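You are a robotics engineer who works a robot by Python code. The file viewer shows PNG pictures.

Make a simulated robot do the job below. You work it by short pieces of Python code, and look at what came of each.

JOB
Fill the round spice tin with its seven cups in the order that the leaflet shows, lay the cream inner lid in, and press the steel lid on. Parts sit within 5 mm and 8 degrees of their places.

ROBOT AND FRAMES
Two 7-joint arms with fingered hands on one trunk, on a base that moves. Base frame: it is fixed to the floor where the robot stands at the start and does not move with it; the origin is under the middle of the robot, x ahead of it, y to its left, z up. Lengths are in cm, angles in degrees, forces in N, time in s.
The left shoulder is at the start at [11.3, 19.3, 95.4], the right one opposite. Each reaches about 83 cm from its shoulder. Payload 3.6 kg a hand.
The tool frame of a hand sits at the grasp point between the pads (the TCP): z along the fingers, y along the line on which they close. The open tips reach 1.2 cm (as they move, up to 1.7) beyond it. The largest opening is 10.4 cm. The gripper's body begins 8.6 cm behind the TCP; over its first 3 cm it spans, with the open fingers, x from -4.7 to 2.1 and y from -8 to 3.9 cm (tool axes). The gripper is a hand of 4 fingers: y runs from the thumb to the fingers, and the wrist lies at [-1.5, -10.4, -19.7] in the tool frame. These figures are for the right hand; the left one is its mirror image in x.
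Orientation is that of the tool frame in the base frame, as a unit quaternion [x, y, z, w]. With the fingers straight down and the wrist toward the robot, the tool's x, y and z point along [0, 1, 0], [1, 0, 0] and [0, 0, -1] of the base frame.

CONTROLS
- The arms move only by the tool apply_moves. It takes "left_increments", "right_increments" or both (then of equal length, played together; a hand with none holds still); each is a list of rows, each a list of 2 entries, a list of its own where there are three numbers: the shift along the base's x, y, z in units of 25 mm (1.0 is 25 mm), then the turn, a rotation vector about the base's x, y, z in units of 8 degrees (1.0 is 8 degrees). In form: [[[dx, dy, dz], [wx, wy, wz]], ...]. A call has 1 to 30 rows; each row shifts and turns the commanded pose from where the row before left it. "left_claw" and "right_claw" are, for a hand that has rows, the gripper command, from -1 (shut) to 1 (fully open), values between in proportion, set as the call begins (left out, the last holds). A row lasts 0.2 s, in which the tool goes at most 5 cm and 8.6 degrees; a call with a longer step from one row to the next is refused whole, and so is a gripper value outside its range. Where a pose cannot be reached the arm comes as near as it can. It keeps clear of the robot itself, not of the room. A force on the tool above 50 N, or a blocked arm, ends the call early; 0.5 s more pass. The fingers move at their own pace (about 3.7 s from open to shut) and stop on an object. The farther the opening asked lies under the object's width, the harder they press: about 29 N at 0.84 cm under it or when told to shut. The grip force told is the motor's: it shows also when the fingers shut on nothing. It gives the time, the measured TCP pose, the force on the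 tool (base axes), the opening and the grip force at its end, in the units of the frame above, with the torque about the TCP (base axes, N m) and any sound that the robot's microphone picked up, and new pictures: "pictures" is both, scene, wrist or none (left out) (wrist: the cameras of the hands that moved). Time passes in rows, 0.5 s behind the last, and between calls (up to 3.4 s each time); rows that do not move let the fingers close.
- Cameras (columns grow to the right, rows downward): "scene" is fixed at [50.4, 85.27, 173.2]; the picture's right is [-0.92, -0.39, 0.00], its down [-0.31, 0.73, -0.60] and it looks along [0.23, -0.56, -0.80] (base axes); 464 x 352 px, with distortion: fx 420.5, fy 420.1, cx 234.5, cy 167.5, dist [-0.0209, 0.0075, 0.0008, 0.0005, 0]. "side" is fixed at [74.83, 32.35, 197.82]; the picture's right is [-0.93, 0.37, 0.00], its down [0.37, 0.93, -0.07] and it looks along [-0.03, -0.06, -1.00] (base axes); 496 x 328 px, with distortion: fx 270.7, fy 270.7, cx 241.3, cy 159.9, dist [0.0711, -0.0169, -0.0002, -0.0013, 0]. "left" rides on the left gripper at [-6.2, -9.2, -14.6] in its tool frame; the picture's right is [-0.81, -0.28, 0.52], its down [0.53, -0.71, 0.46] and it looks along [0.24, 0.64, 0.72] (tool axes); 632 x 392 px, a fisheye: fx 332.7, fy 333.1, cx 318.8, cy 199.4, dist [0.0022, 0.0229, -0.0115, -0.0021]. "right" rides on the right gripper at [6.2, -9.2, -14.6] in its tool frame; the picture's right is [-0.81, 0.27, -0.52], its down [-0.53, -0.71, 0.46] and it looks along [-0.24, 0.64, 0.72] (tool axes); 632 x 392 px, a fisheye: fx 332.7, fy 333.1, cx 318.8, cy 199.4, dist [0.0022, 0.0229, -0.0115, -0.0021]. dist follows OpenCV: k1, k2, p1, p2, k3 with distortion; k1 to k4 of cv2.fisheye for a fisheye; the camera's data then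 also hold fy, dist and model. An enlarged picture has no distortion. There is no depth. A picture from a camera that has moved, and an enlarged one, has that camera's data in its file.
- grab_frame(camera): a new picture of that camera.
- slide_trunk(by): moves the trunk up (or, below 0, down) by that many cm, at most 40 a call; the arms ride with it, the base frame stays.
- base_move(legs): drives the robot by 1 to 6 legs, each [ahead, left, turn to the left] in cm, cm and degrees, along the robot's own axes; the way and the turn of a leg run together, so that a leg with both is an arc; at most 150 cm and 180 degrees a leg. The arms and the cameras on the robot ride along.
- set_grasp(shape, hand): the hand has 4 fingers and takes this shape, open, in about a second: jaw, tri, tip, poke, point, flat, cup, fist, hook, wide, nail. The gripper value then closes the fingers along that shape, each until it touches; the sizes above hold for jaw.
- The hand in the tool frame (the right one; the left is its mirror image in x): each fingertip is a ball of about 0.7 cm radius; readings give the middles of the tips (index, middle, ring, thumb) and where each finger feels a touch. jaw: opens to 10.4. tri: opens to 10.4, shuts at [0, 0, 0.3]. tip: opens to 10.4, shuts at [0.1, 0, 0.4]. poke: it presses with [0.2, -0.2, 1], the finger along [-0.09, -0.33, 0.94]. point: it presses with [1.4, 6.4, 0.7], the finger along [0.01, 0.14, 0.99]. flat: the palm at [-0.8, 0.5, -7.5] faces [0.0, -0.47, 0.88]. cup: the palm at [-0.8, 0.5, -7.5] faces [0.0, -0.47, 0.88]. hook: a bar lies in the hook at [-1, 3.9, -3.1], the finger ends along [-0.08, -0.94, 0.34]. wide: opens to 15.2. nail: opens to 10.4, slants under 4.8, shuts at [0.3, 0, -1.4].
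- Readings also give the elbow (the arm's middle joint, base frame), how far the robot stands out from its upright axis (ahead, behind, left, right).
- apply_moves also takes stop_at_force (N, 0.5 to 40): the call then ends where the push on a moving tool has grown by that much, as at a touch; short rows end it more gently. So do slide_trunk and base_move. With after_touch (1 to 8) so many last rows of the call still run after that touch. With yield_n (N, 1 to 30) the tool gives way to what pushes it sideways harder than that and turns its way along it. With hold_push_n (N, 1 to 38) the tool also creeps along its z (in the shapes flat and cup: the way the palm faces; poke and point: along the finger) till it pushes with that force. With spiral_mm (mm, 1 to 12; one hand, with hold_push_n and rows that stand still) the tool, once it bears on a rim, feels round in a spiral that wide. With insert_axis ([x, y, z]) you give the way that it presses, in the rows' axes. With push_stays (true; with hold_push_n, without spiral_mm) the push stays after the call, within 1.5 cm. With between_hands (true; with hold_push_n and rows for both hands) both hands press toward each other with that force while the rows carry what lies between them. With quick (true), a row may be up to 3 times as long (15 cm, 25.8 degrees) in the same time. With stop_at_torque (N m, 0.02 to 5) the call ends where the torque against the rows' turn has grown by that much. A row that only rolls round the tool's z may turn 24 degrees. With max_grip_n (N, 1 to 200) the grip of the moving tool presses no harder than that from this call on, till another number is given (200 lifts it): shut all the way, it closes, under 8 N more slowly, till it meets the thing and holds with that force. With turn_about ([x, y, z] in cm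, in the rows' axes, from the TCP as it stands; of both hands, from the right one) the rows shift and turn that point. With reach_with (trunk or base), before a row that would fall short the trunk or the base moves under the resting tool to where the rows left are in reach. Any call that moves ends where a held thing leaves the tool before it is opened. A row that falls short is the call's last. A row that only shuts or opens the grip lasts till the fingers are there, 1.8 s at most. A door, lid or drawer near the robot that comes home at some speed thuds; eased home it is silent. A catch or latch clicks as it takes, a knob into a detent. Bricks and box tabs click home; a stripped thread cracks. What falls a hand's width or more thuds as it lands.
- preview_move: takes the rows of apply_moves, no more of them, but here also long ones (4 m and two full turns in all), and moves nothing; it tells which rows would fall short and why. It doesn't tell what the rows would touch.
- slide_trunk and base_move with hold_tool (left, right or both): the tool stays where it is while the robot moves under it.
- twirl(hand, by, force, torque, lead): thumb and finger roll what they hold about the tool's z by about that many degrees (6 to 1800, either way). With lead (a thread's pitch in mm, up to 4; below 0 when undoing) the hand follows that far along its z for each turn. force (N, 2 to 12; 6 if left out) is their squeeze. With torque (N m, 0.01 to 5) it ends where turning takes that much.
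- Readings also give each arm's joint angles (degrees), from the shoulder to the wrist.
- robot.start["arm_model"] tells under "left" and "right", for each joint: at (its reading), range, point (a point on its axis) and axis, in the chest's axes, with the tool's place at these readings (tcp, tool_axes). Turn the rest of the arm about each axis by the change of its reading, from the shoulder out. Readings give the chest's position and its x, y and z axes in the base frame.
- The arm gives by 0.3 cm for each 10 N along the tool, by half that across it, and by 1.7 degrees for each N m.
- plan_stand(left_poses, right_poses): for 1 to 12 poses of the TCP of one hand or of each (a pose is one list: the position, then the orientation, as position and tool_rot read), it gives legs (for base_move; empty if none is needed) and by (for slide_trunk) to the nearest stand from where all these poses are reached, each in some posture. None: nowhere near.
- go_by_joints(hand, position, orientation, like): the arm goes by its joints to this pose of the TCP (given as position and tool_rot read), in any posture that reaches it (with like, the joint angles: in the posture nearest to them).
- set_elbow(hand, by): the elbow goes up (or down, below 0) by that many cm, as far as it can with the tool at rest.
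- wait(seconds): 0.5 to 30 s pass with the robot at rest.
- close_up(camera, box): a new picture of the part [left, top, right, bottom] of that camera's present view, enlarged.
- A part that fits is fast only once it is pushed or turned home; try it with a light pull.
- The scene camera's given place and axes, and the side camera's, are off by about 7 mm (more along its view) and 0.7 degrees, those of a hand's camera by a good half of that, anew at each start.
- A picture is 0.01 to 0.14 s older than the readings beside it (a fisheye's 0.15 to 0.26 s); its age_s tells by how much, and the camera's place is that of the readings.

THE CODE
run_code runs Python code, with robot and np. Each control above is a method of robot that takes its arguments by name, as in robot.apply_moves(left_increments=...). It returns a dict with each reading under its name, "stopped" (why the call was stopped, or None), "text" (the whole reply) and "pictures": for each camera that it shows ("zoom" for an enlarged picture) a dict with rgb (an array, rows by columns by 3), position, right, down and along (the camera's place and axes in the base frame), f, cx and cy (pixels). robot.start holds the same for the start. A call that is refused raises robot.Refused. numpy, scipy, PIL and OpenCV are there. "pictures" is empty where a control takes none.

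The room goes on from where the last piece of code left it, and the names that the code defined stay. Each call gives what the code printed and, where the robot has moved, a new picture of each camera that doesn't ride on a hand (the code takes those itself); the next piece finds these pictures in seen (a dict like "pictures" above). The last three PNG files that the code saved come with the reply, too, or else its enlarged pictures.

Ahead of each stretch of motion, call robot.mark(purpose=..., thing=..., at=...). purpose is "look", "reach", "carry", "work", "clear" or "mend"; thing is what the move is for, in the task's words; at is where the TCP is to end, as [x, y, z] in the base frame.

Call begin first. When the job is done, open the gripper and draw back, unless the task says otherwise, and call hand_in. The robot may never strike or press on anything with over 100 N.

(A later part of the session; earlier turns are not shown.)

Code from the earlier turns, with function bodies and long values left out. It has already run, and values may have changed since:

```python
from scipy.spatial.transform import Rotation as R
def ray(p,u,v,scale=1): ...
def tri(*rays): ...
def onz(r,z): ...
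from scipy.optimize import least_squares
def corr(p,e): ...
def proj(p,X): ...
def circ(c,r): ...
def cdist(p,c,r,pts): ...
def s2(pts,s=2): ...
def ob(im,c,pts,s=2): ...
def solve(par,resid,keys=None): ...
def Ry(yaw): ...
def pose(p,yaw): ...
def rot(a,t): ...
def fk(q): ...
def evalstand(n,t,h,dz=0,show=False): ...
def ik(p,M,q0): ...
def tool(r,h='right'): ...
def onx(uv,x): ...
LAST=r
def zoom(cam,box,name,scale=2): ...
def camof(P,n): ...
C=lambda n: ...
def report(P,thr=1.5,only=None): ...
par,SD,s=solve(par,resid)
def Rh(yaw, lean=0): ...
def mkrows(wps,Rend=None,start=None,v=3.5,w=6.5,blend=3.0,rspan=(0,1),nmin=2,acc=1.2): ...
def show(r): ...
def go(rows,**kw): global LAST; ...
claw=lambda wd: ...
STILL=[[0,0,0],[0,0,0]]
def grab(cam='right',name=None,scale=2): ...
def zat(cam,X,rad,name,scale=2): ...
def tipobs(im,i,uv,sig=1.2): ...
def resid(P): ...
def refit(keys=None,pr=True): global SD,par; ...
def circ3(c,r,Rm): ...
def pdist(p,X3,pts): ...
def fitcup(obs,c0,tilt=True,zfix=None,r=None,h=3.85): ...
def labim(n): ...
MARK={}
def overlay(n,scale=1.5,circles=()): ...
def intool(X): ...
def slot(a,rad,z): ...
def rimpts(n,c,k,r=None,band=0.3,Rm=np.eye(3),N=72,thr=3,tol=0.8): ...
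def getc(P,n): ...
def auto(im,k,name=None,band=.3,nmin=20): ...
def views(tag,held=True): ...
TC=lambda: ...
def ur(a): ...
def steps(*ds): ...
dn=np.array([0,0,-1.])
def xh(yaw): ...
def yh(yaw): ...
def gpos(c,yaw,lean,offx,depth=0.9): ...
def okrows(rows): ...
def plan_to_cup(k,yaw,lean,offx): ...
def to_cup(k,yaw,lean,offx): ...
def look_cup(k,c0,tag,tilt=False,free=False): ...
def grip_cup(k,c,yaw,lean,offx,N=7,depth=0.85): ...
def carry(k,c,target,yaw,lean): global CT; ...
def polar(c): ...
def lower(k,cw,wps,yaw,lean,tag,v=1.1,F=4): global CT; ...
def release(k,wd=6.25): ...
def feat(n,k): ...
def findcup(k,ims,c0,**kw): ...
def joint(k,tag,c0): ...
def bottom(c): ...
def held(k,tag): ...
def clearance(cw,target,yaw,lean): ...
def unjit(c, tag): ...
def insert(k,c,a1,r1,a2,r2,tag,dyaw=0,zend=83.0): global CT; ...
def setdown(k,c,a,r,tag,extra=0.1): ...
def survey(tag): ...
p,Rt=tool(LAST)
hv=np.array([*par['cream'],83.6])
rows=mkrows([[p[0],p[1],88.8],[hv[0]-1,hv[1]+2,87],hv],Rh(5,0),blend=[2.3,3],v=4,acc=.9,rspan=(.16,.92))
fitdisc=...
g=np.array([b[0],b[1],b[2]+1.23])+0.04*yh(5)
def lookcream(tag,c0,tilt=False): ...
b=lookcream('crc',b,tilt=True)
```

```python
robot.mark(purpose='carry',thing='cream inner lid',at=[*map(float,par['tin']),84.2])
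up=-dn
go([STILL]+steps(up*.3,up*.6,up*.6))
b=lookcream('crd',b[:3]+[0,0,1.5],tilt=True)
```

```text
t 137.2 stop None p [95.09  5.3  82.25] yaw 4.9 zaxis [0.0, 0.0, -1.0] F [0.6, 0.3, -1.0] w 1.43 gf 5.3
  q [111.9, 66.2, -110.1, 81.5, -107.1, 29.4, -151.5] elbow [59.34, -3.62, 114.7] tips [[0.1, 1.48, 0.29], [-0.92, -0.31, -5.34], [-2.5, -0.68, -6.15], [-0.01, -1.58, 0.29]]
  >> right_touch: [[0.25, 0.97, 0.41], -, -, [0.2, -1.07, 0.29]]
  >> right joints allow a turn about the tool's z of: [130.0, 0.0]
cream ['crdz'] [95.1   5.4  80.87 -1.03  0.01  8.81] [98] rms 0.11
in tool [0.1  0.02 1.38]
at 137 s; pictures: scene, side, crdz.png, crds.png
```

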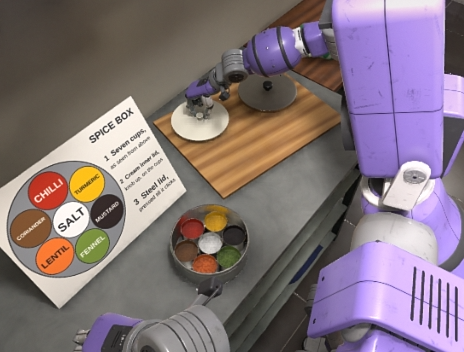

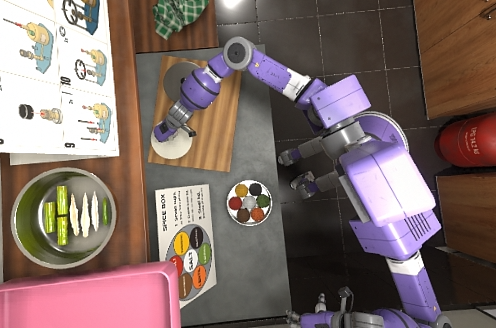

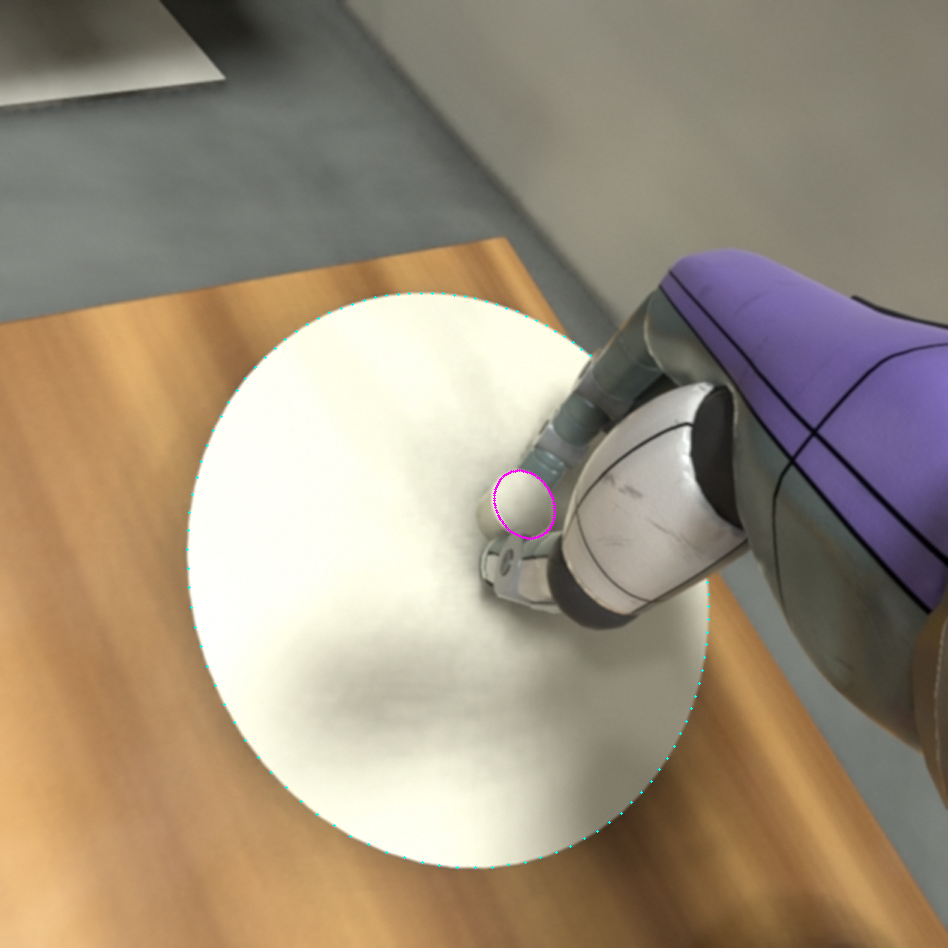

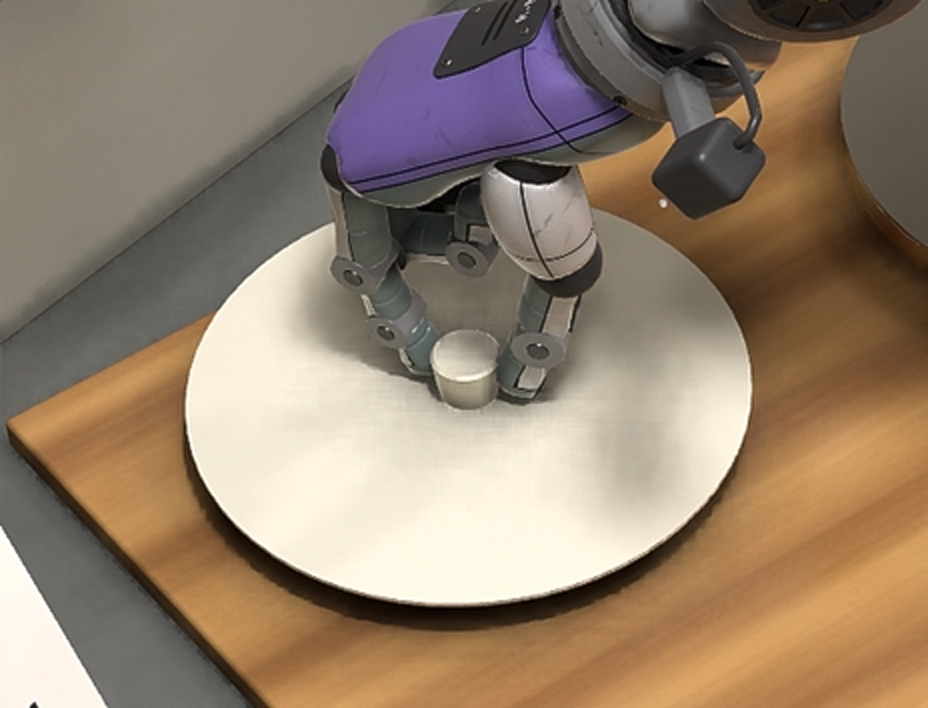

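```python
CT=intool(b);p,Rt=tool(LAST);Re=Rh(12,0);h=np.array([*par['tin'],86.1])-Re.apply(CT)
for vx in(79,81,82):
    rows=mkrows([[p[0]-.5,p[1]+.5,85.5],[vx,19,89],[h[0],h[1],89.3],h],Re,blend=[1.6,10,1],v=2.6,acc=.5,rspan=(.15,.85))
    if okrows(rows):
        go(rows);break
def lidviews(tag):
    zat('right',[*par['tin'],84.5],13,tag+'z',1);zoom('scene',[160,195,262,290],tag+'s',1);zoom('left',[545,85,632,265],tag+'l',1);zoom('side',[215,174,285,230],tag+'d',1)
def heldcream(tag):
    lidviews(tag);p,Rt=tool(LAST)
    b=fitdisc('cream',[tag+'z'],p+Rt.apply(CT),8.81,tilt=True);print('in tool',intool(b))
    a=fitdisc('cream',[tag+'s',tag+'d'],b,8.81,tilt=True);print('off',a[:2]-par['tin'])
    overlay(tag+'s',2,TC());overlay(tag+'d',2,TC());overlay(tag+'z',1.5,TC());return a
a=heldcream('cre')
```

```text
t 142.4 stop None p [74.39 43.05 87.4 ] yaw 11.8 zaxis [-0.002, 0.01, -1.0] F [-0.2, 0.3, -0.5] w 1.31 gf 6.3
  q [109.9, 30.6, -104.0, 133.0, -144.4, 87.6, -78.7] elbow [71.35, 11.67, 112.19] tips [[-0.01, 1.41, 0.36], [-0.84, -0.26, -5.79], [-2.46, -0.42, -6.44], [0.0, -1.56, 0.31]]
  >> right_touch: [[0.14, 0.96, 0.4], -, -, [0.15, -1.04, 0.35]]
  >> right joints allow a turn about the tool's z of: [280.0, -70.0]
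cream ['crez'] [74.58 43.42 86.04 -0.92 -0.09  8.81] [91] rms 0.19
in tool [0.31 0.27 1.36]
cream ['cres', 'cred'] [74.27 43.47 86.26 -0.33  0.13  8.81] [85, 76] rms 0.58
off [-0.11  0.16]
at 142 s; pictures: scene, side, cres.png, cred.png, crez.png
```

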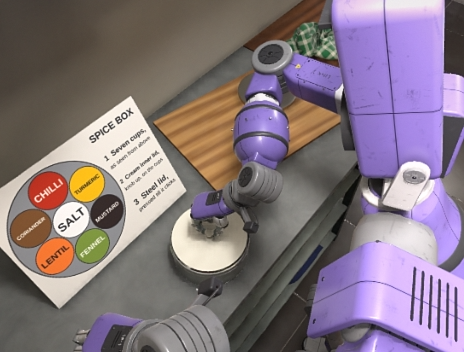

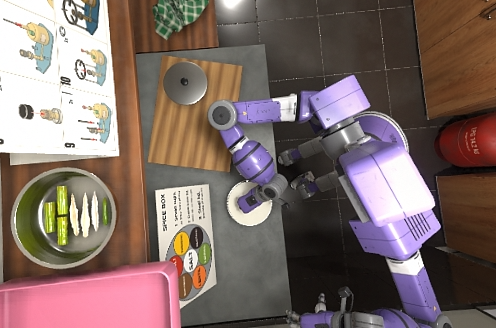

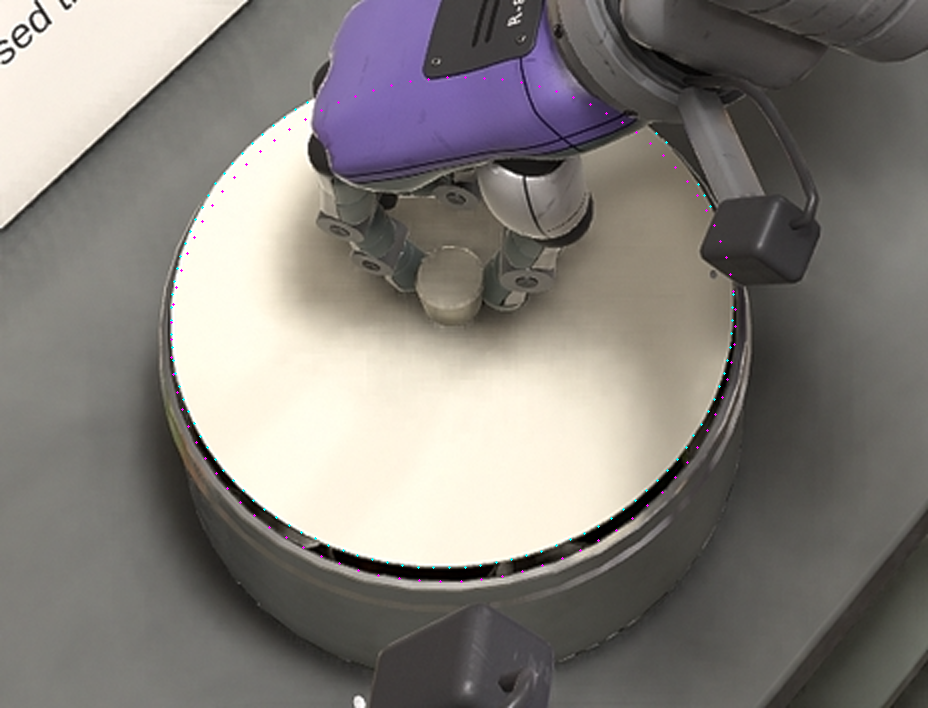

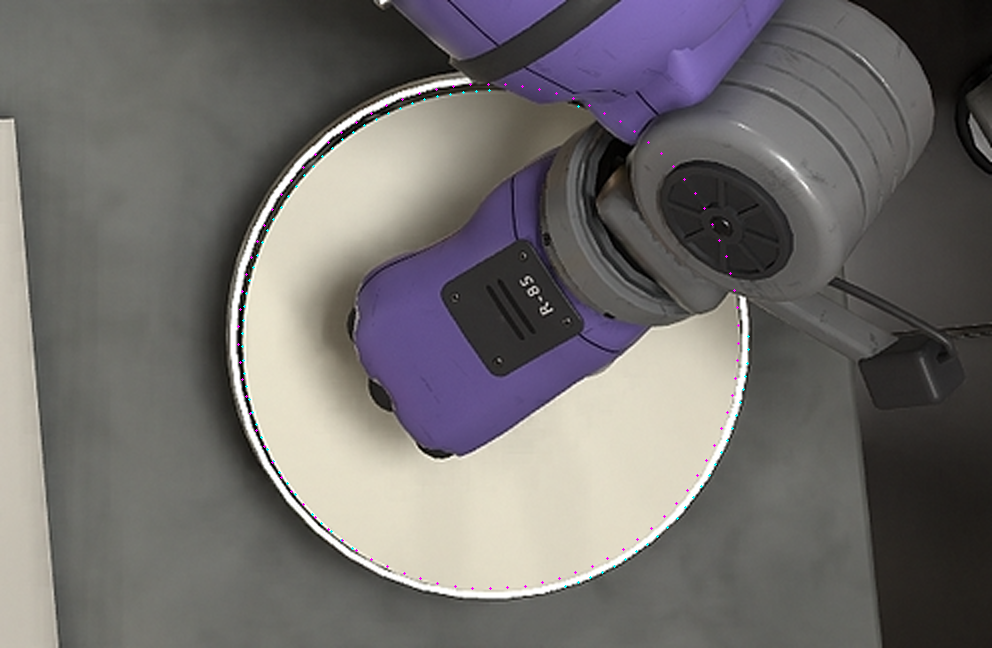

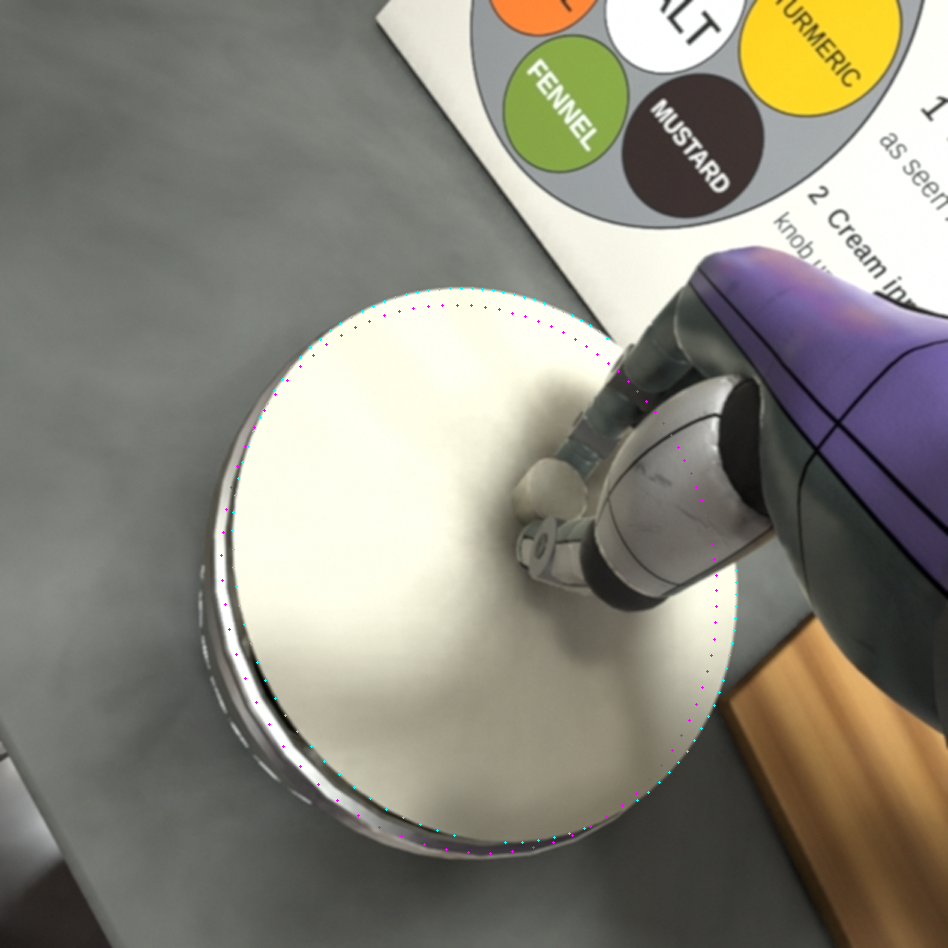

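```python
ps=MARK['cres']['cream'];pd=MARK['cred']['cream'];pd=pd[(pd[:,0]<250)&(pd[:,1]<215)]
def f(y):
    Rm=R.from_rotvec(np.radians([-.9,-.05,0])).as_matrix();X=circ3(y[:3],8.81,Rm)
    return np.r_[pdist(C('cres'),X,ps),pdist(C('cred'),X,pd)]
s=least_squares(f,a[:3],loss='soft_l1',f_scale=.5);a2=s.x;print(a2,a2[:2]-par['tin'],np.sqrt(np.mean(s.fun**2)))
dd=np.r_[par['tin']-a2[:2],0];H=a2[2]-82.82
print(dd,H)
if np.linalg.norm(dd)<.35:
    go(steps(dd*.6+dn*.2,dd*.4+dn*.3,dn*.35,dn*.35,dn*.4,dn*.45,dn*.45,dn*(H-2.5-.45),dn*.15),stop_at_force=2.5)
    a=heldcream('crf')
```

```text
[74.3  43.41 86.14] [-0.07  0.1 ] 0.2937229508218734
[ 0.07 -0.1   0.  ] 3.3205363717419942
t 144.5 stop None p [74.51 43.2  84.47] yaw 11.8 zaxis [-0.002, 0.01, -1.0] F [0.0, 0.5, -0.3] w 1.31 gf 5.8
  q [106.4, 30.1, -107.0, 130.4, -149.7, 85.5, -78.1] elbow [70.93, 12.1, 110.22] tips [[-0.01, 1.41, 0.36], [-0.84, -0.26, -5.79], [-2.46, -0.42, -6.44], [0.0, -1.56, 0.31]]
  >> right_touch: [[0.16, 1.01, 0.37], -, -, [0.15, -1.06, 0.34]]
  >> right joints allow a turn about the tool's z of: [290.0, -70.0]
cream ['crfz'] [74.5  43.23 82.96 -0.99 -0.14  8.81] [59] rms 0.20
in tool [0.01 0.   1.51]
cream ['crfs', 'crfd'] [74.45 43.35 82.45  9.07  2.28  8.81] [42, 87] rms 0.49
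off [0.08 0.05]
at 145 s; pictures: scene, side, crfs.png, crfd.png, crfz.png
```

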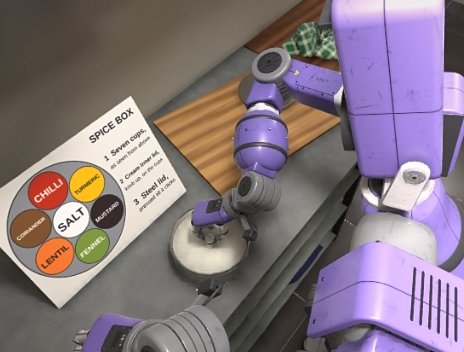

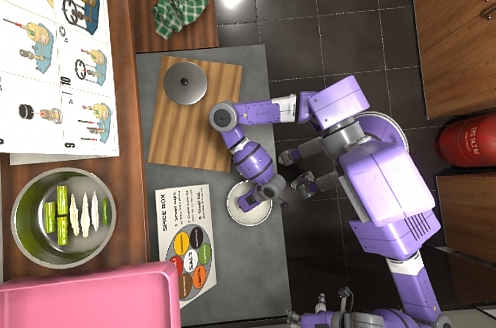

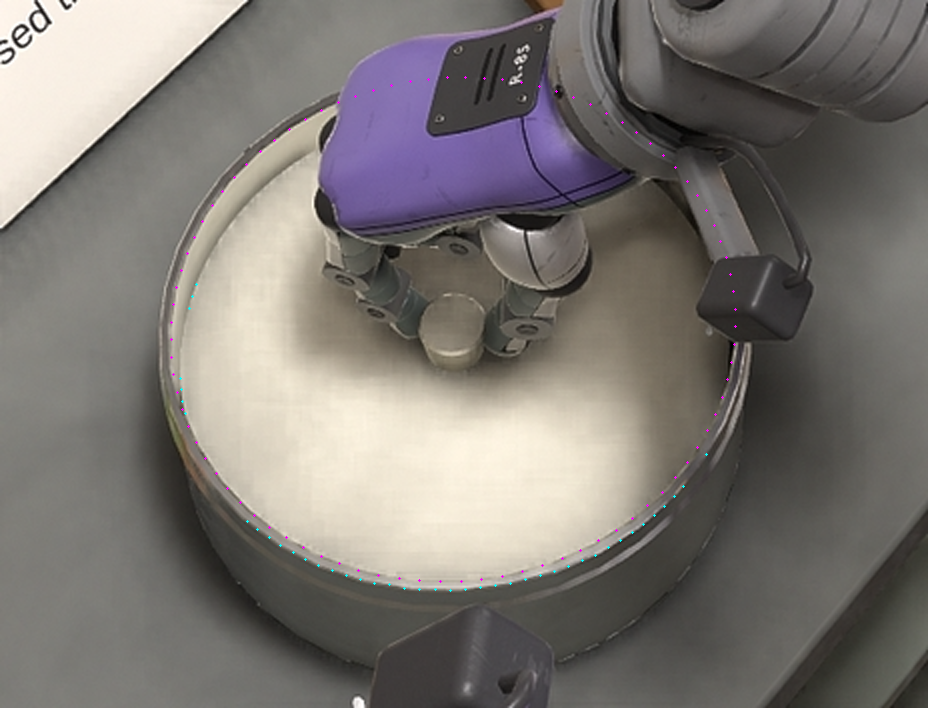

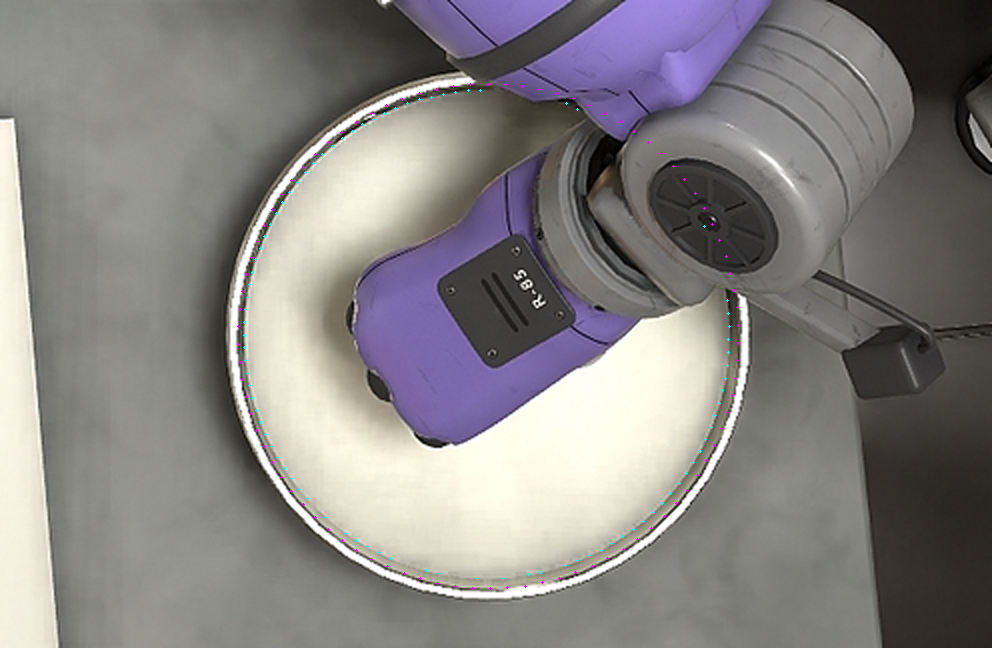

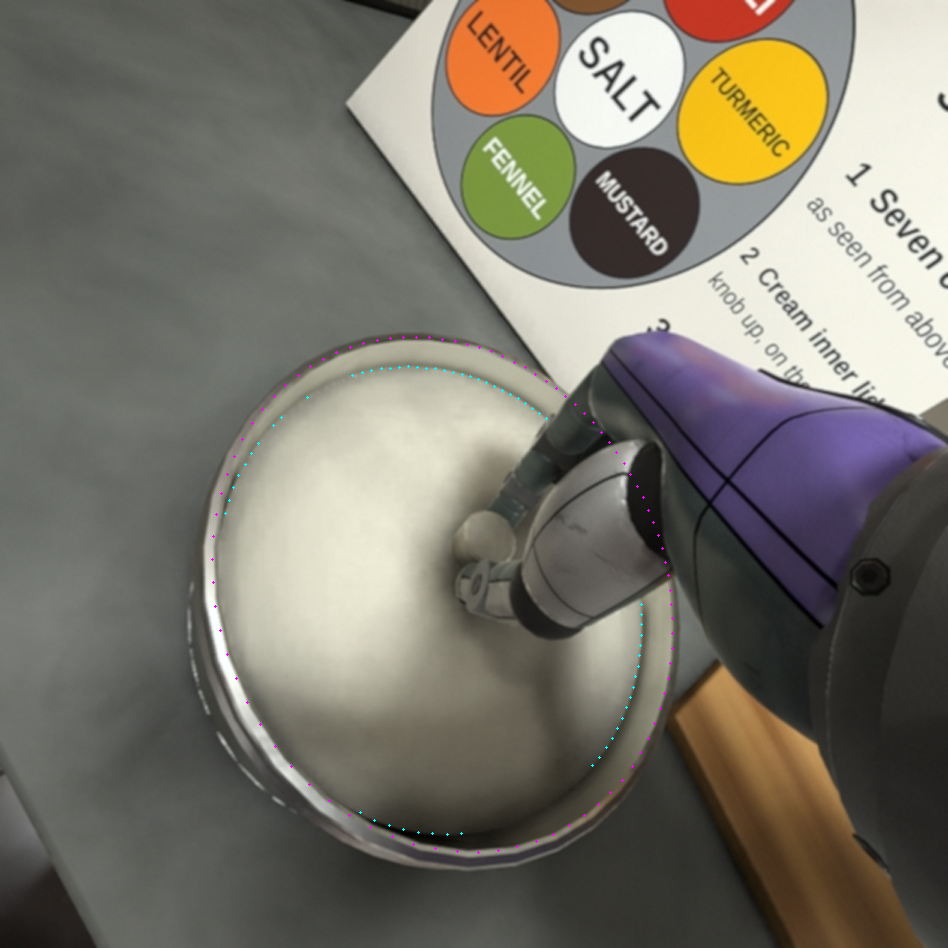

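```python
go(steps(dn*.15,dn*.15,dn*.12)+[STILL,STILL],stop_at_force=2.5)
lidviews('crg');p,Rt=tool(LAST)
b=fitdisc('cream',['crgz'],p+Rt.apply(CT),8.81,tilt=True);print('in tool',intool(b))
kn=[([*par['tin'],82.82],8.81),([*par['tin'],84.37],1.06)]
overlay('crgs',2,kn);overlay('crgz',1,kn);overlay('crgl',1)
```

```text
t 145.8 stop stopped in row 4 (right hand): the force on the tool changed by as much as was asked; the commanded pose now lies on the row's line, as far along as the tool got p [74.5  43.09 84.09] yaw 11.8 zaxis [-0.002, 0.01, -1.0] F [0.4, -0.9, 0.4] w 1.32 gf 5.7
  q [106.1, 30.1, -107.1, 130.2, -150.1, 85.3, -78.0] elbow [70.87, 11.73, 110.28] tips [[-0.01, 1.41, 0.36], [-0.84, -0.26, -5.79], [-2.46, -0.42, -6.44], [0.0, -1.56, 0.31]]
  >> right_touch: [[0.2, 1.09, 0.47], -, -, [0.16, -1.09, 0.31]]
  >> right joints allow a turn about the tool's z of: [290.0, -70.0]
  >> stopped in row 4 (right hand): the force on the tool changed by as much as was asked; the commanded pose now lies on the row's line, as far along as the tool got
cream ['crgz'] [74.54 43.33 82.71 -0.02 -0.19  8.81] [52] rms 0.18
in tool [0.21 0.09 1.38]
at 146 s; pictures: scene, side, crgs.png, crgz.png, crgl.png
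```

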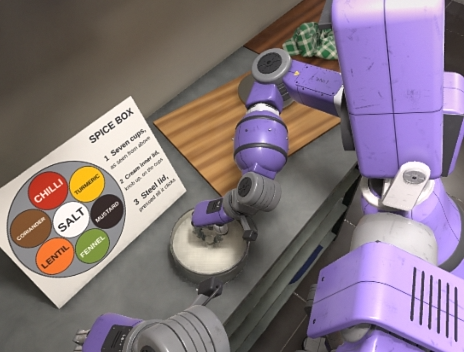

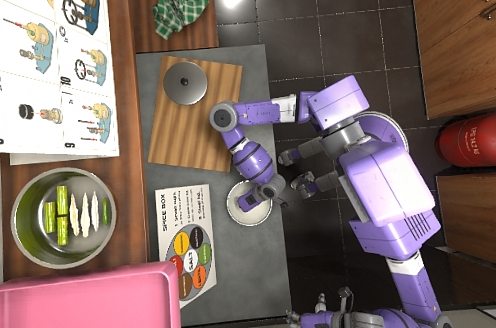

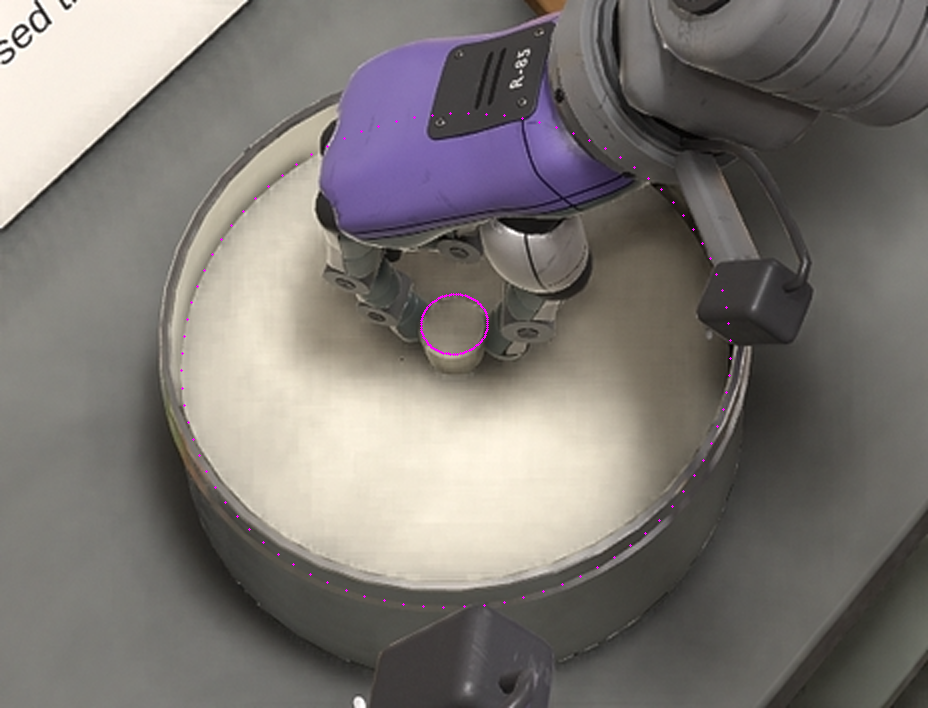

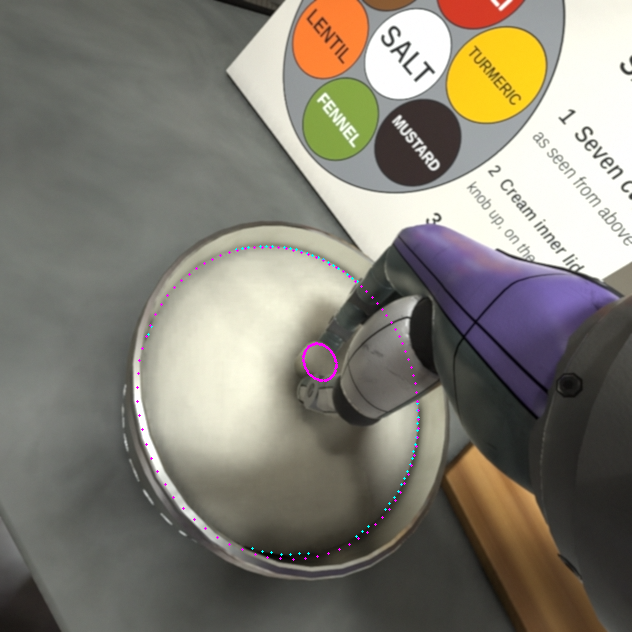

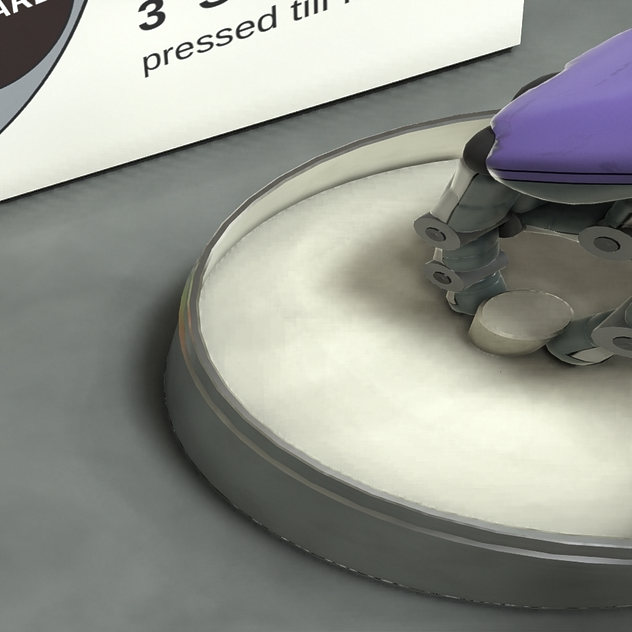

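```python
p,Rt=tool(LAST);robot.mark(purpose='clear',thing='cream inner lid',at=[*map(float,p[:2]),89.])
go([STILL],right_claw=claw(3.0))
p,Rt=tool(LAST);hv=np.array([*par['steel'],85.6])
for via in([],[[81,20,89.5]],[[84,20,89.5]]):
    rows=mkrows([[p[0],p[1],89.5]]+via+[[hv[0],hv[1]+1,88.5],hv],Rh(-20,0),blend=[2.3]+[14]*len(via)+[2.5],v=4,acc=.9,rspan=(.12,.92))
    if okrows(rows):
        robot.mark(purpose='reach',thing='steel lid',at=[*map(float,par['steel']),82.3]);go(rows,right_claw=claw(4.8));break
zoom('scene',[160,195,262,290],'t8s');overlay('t8s',1.5,kn+TC())
zat('right',[*par['steel'],80.2],13,'staz',1);zat('scene',[*par['steel'],81],12,'stas',1);zat('side',[*par['steel'],80.2],12,'stad',1)
SC=lambda c:[(c[:3],par['rsteel'][0]),([c[0],c[1],c[2]+2.43],1.61)]
c0=np.array([*par['steel'],par['zsteel'][0]])
overlay('t8s',1.5,kn+TC());overlay('staz',2,SC(c0));overlay('stas',2,SC(c0))
```

```text
t 147.3 stop None p [74.49 43.1  84.1 ] yaw 11.8 zaxis [-0.002, 0.01, -1.0] F [-0.1, 1.0, 1.1] w 2.9 gf 0.0
  q [106.1, 30.1, -107.1, 130.2, -150.1, 85.3, -78.0] elbow [70.87, 11.73, 110.28] tips [[0.01, 2.39, 0.37], [-0.87, -0.26, -4.94], [-2.5, -0.67, -5.65], [-0.05, -2.35, 0.32]]
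  >> left_mean force: [0.0, -0.09, 0.0]
  >> right_mean force: [0.1, -0.27, 0.51]
  >> right_touch: [[0.32, 2.43, 1.28], -, -, -]
  >> right joints allow a turn about the tool's z of: [290.0, -70.0]
t 152.0 stop None p [ 80.65 -15.39  85.62] yaw -20.0 zaxis [0.0, 0.0, -1.0] F [0.3, -0.7, 0.4] w 4.78 gf 0.0
  q [112.2, 97.0, -106.5, 88.9, -106.9, 33.1, -151.6] elbow [43.52, -8.42, 116.26] tips [[0.03, 3.13, 0.4], [-0.72, -0.33, -4.75], [-2.5, -0.67, -5.65], [0.03, -3.23, 0.2]]
  >> right joints allow a turn about the tool's z of: [140.0, 0.0]
at 152 s; pictures: scene, side, t8s.png, staz.png, stas.png
```

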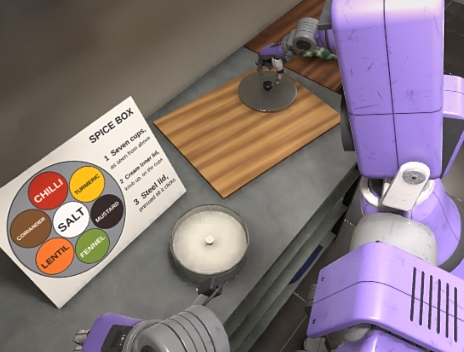

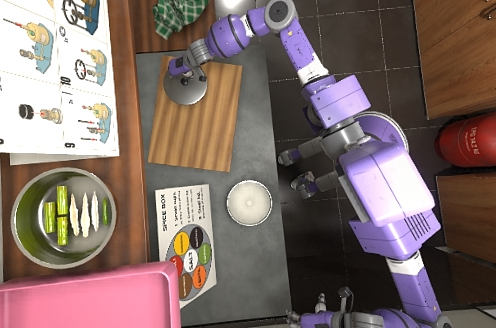

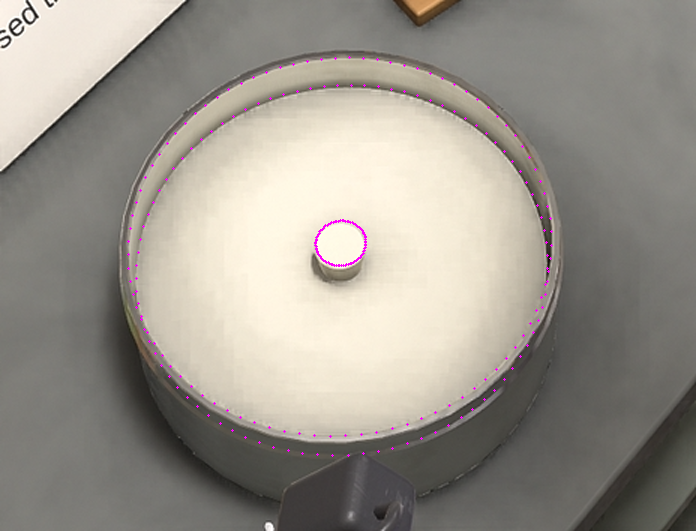

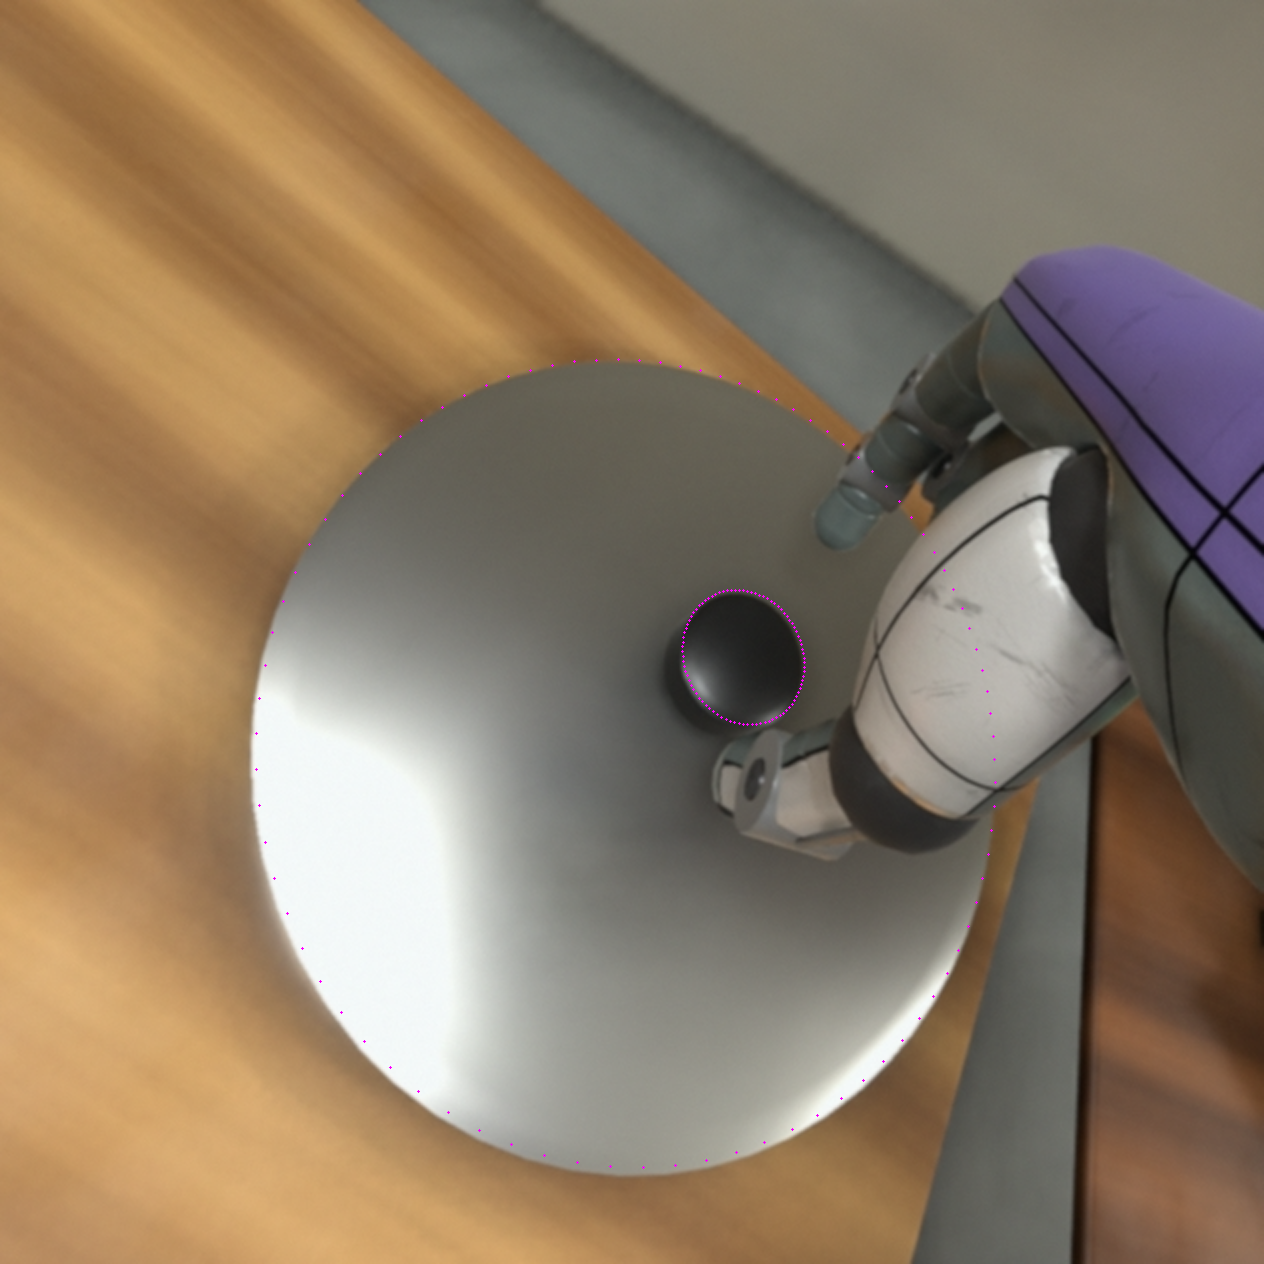

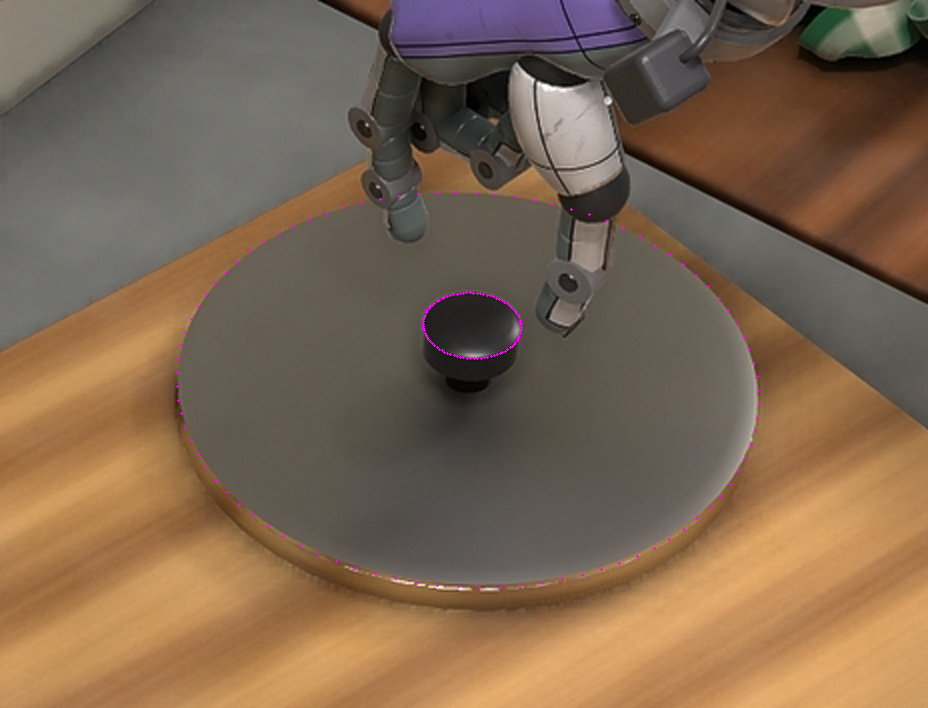

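```python
feat1=feat
def feat(n,k):
    if k=='knob': return -labim(n)[...,0]
    if k=='steel':
        L=labim(n);return -np.hypot(L[...,1],L[...,2])
    return feat1(n,k)
b=fitdisc('steel',['staz'],c0,9.68,freer=True,zfix=80.05);a=fitdisc('steel',['stas'],c0,9.68,freer=True,zfix=80.16);d=fitdisc('steel',['stad'],c0,9.68,freer=True,zfix=80.16)
kz=fitcup([('staz','r',[(683,655),(804,664),(738,590),(750,725)])],[*par['steel'],82.59],tilt=False,zfix=82.59,r=1.6)
g=np.array([(b[0]+kz[0])/2,(b[1]+kz[1])/2,81.8])+0.04*yh(-20)+0.08*xh(-20);print(g)
go(mkrows([g+[0,0,2.2],g],Rh(-20,0),blend=.5,v=1.1,acc=.45),stop_at_force=4)
def looksteel(tag,c0,tilt=False):
    zat('right',c0[:3],13,tag+'z',1);zat('scene',np.array(c0[:3])+[0,0,1],11,tag+'s',1)
    b=fitdisc('steel',[tag+'z'],c0,RS,tilt=tilt);print('in tool',intool(b))
    overlay(tag+'z',1.5);overlay(tag+'s',2);return b
RS=b[5];b=looksteel('stb',b)
```

```text
steel ['staz'] [ 80.61 -15.39  80.05  -0.     0.     9.76] [99] rms 0.36
steel ['stas'] [ 80.72 -15.45  80.16   0.     0.     9.64] [111] rms 0.26
steel ['stad'] [ 80.71 -15.43  80.16  -0.    -0.     9.67] [90] rms 0.24
cup [ 80.67 -15.38  82.59  -0.    -0.  ] rms 0.15
[ 80.71 -15.32  81.8 ]
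t 154.1 stop None p [ 80.81 -15.42  81.72] yaw -20.0 zaxis [0.0, 0.0, -1.0] F [-0.5, 0.1, 1.3] w 4.79 gf 0.0
  q [108.0, 93.4, -110.1, 85.5, -109.0, 25.6, -147.0] elbow [45.29, -8.47, 115.75] tips [[0.03, 3.13, 0.4], [-0.72, -0.33, -4.75], [-2.5, -0.67, -5.65], [0.03, -3.23, 0.2]]
  >> right_touch: [-, -, -, [0.39, -3.63, 1.2]]
  >> right joints allow a turn about the tool's z of: [140.0, 0.0]
steel ['stbz'] [ 80.7  -15.43  79.77  -0.     0.     9.76] [97] rms 0.33
in tool [-0.05 -0.1   1.95]
at 154 s; pictures: scene, side, stbz.png, stbs.png
```

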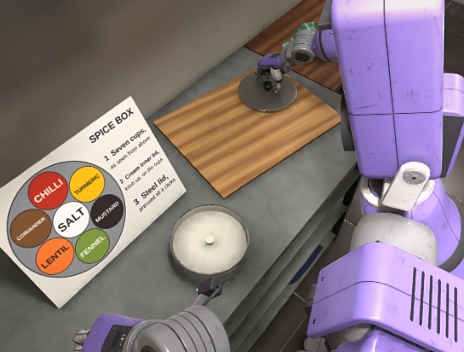

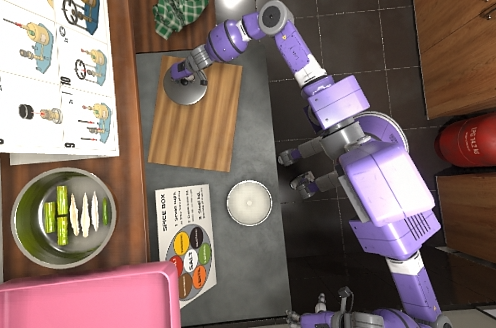

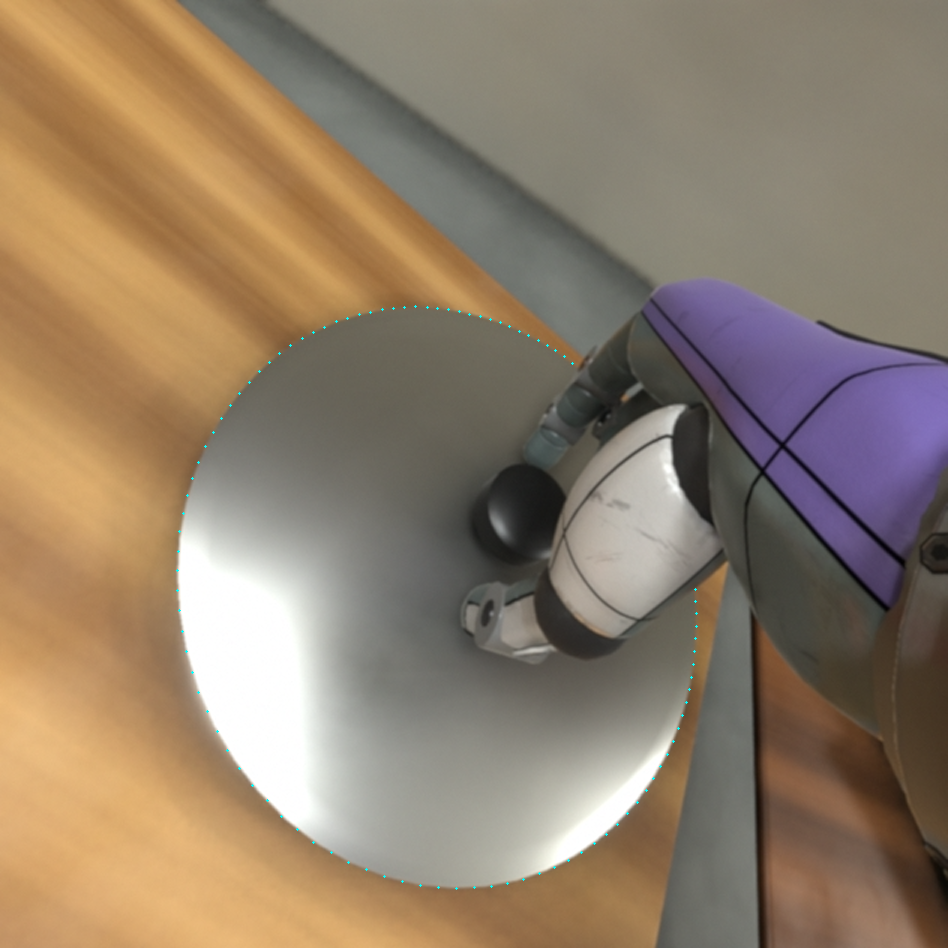

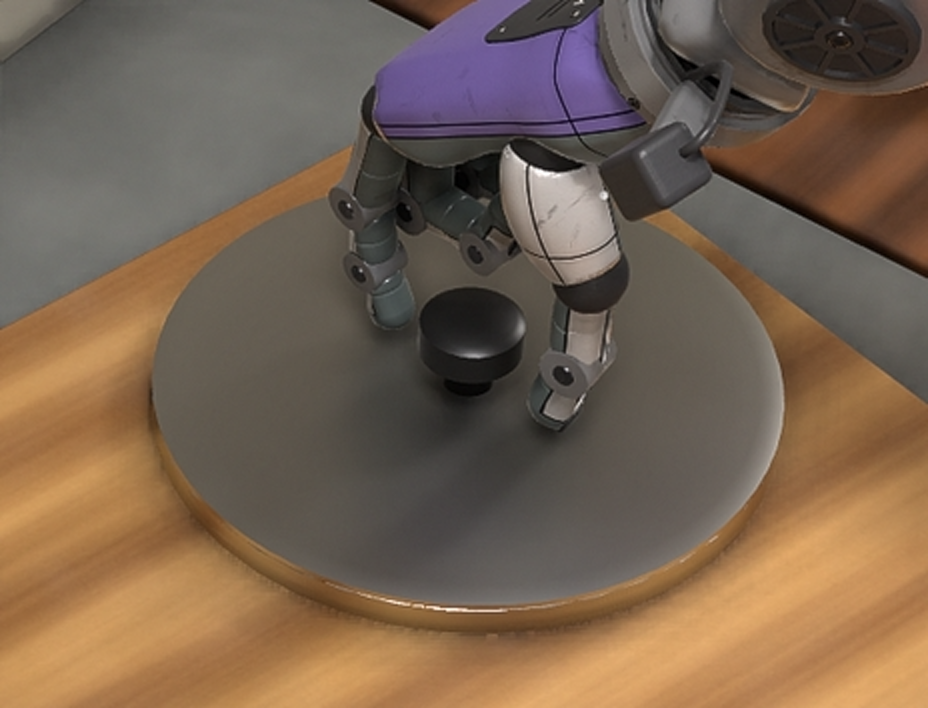

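```python
go(steps(up*.13)+[STILL]*5,right_claw=-1,max_grip_n=10)
b=looksteel('stc',b,tilt=True)
if LAST['right_gripper_force']>5 and abs(intool(b)[0])<.4:
    robot.mark(purpose='carry',thing='steel lid',at=[*map(float,par['tin']),87.])
    go(steps(up*.3,up*.6,up*.6));b=looksteel('std',b[:3]+[0,0,1.5],tilt=True)
```

```text
t 155.8 stop None p [ 80.8  -15.43  81.77] yaw -20.0 zaxis [0.0, 0.0, -1.0] F [-0.2, 0.0, 0.4] w 2.39 gf 10.1
  q [108.0, 93.5, -110.0, 85.6, -109.0, 25.7, -147.1] elbow [45.29, -8.47, 115.75] tips [[0.02, 1.79, 0.4], [-0.83, -0.41, -5.06], [-2.46, -0.67, -5.89], [-0.07, -2.06, 0.34]]
  >> left_mean force: [-0.04, 0.2, -0.03]
  >> right_mean force: [-0.06, 0.01, 0.07]
  >> right_touch: [[0.1, 1.67, -0.04], -, -, [0.11, -1.57, 0.01]]
  >> right joints allow a turn about the tool's z of: [140.0, 0.0]
steel ['stcz'] [ 80.76 -15.44  80.1   -0.2    0.08   9.76] [98] rms 0.26
in tool [-0.02 -0.04  1.67]
t 156.8 stop None p [ 80.63 -15.33  83.43] yaw -20.0 zaxis [-0.0, -0.003, -1.0] F [0.3, 0.0, -1.8] w 2.39 gf 10.0
  q [108.9, 95.1, -107.7, 87.4, -108.3, 28.8, -148.7] elbow [44.77, -8.53, 115.9] tips [[0.02, 1.79, 0.4], [-0.8, -0.3, -5.73], [-2.55, -0.53, -6.51], [-0.07, -2.06, 0.34]]
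  >> right_touch: [[0.16, 1.6, -0.04], -, -, [0.11, -1.62, -0.08]]
  >> right joints allow a turn about the tool's z of: [140.0, 0.0]
steel ['stdz'] [ 80.79 -15.41  81.84  -1.77   0.41   9.76] [72] rms 0.19
in tool [-0.02  0.18  1.59]
at 157 s; pictures: scene, side, stcs.png, stdz.png, stds.png
```

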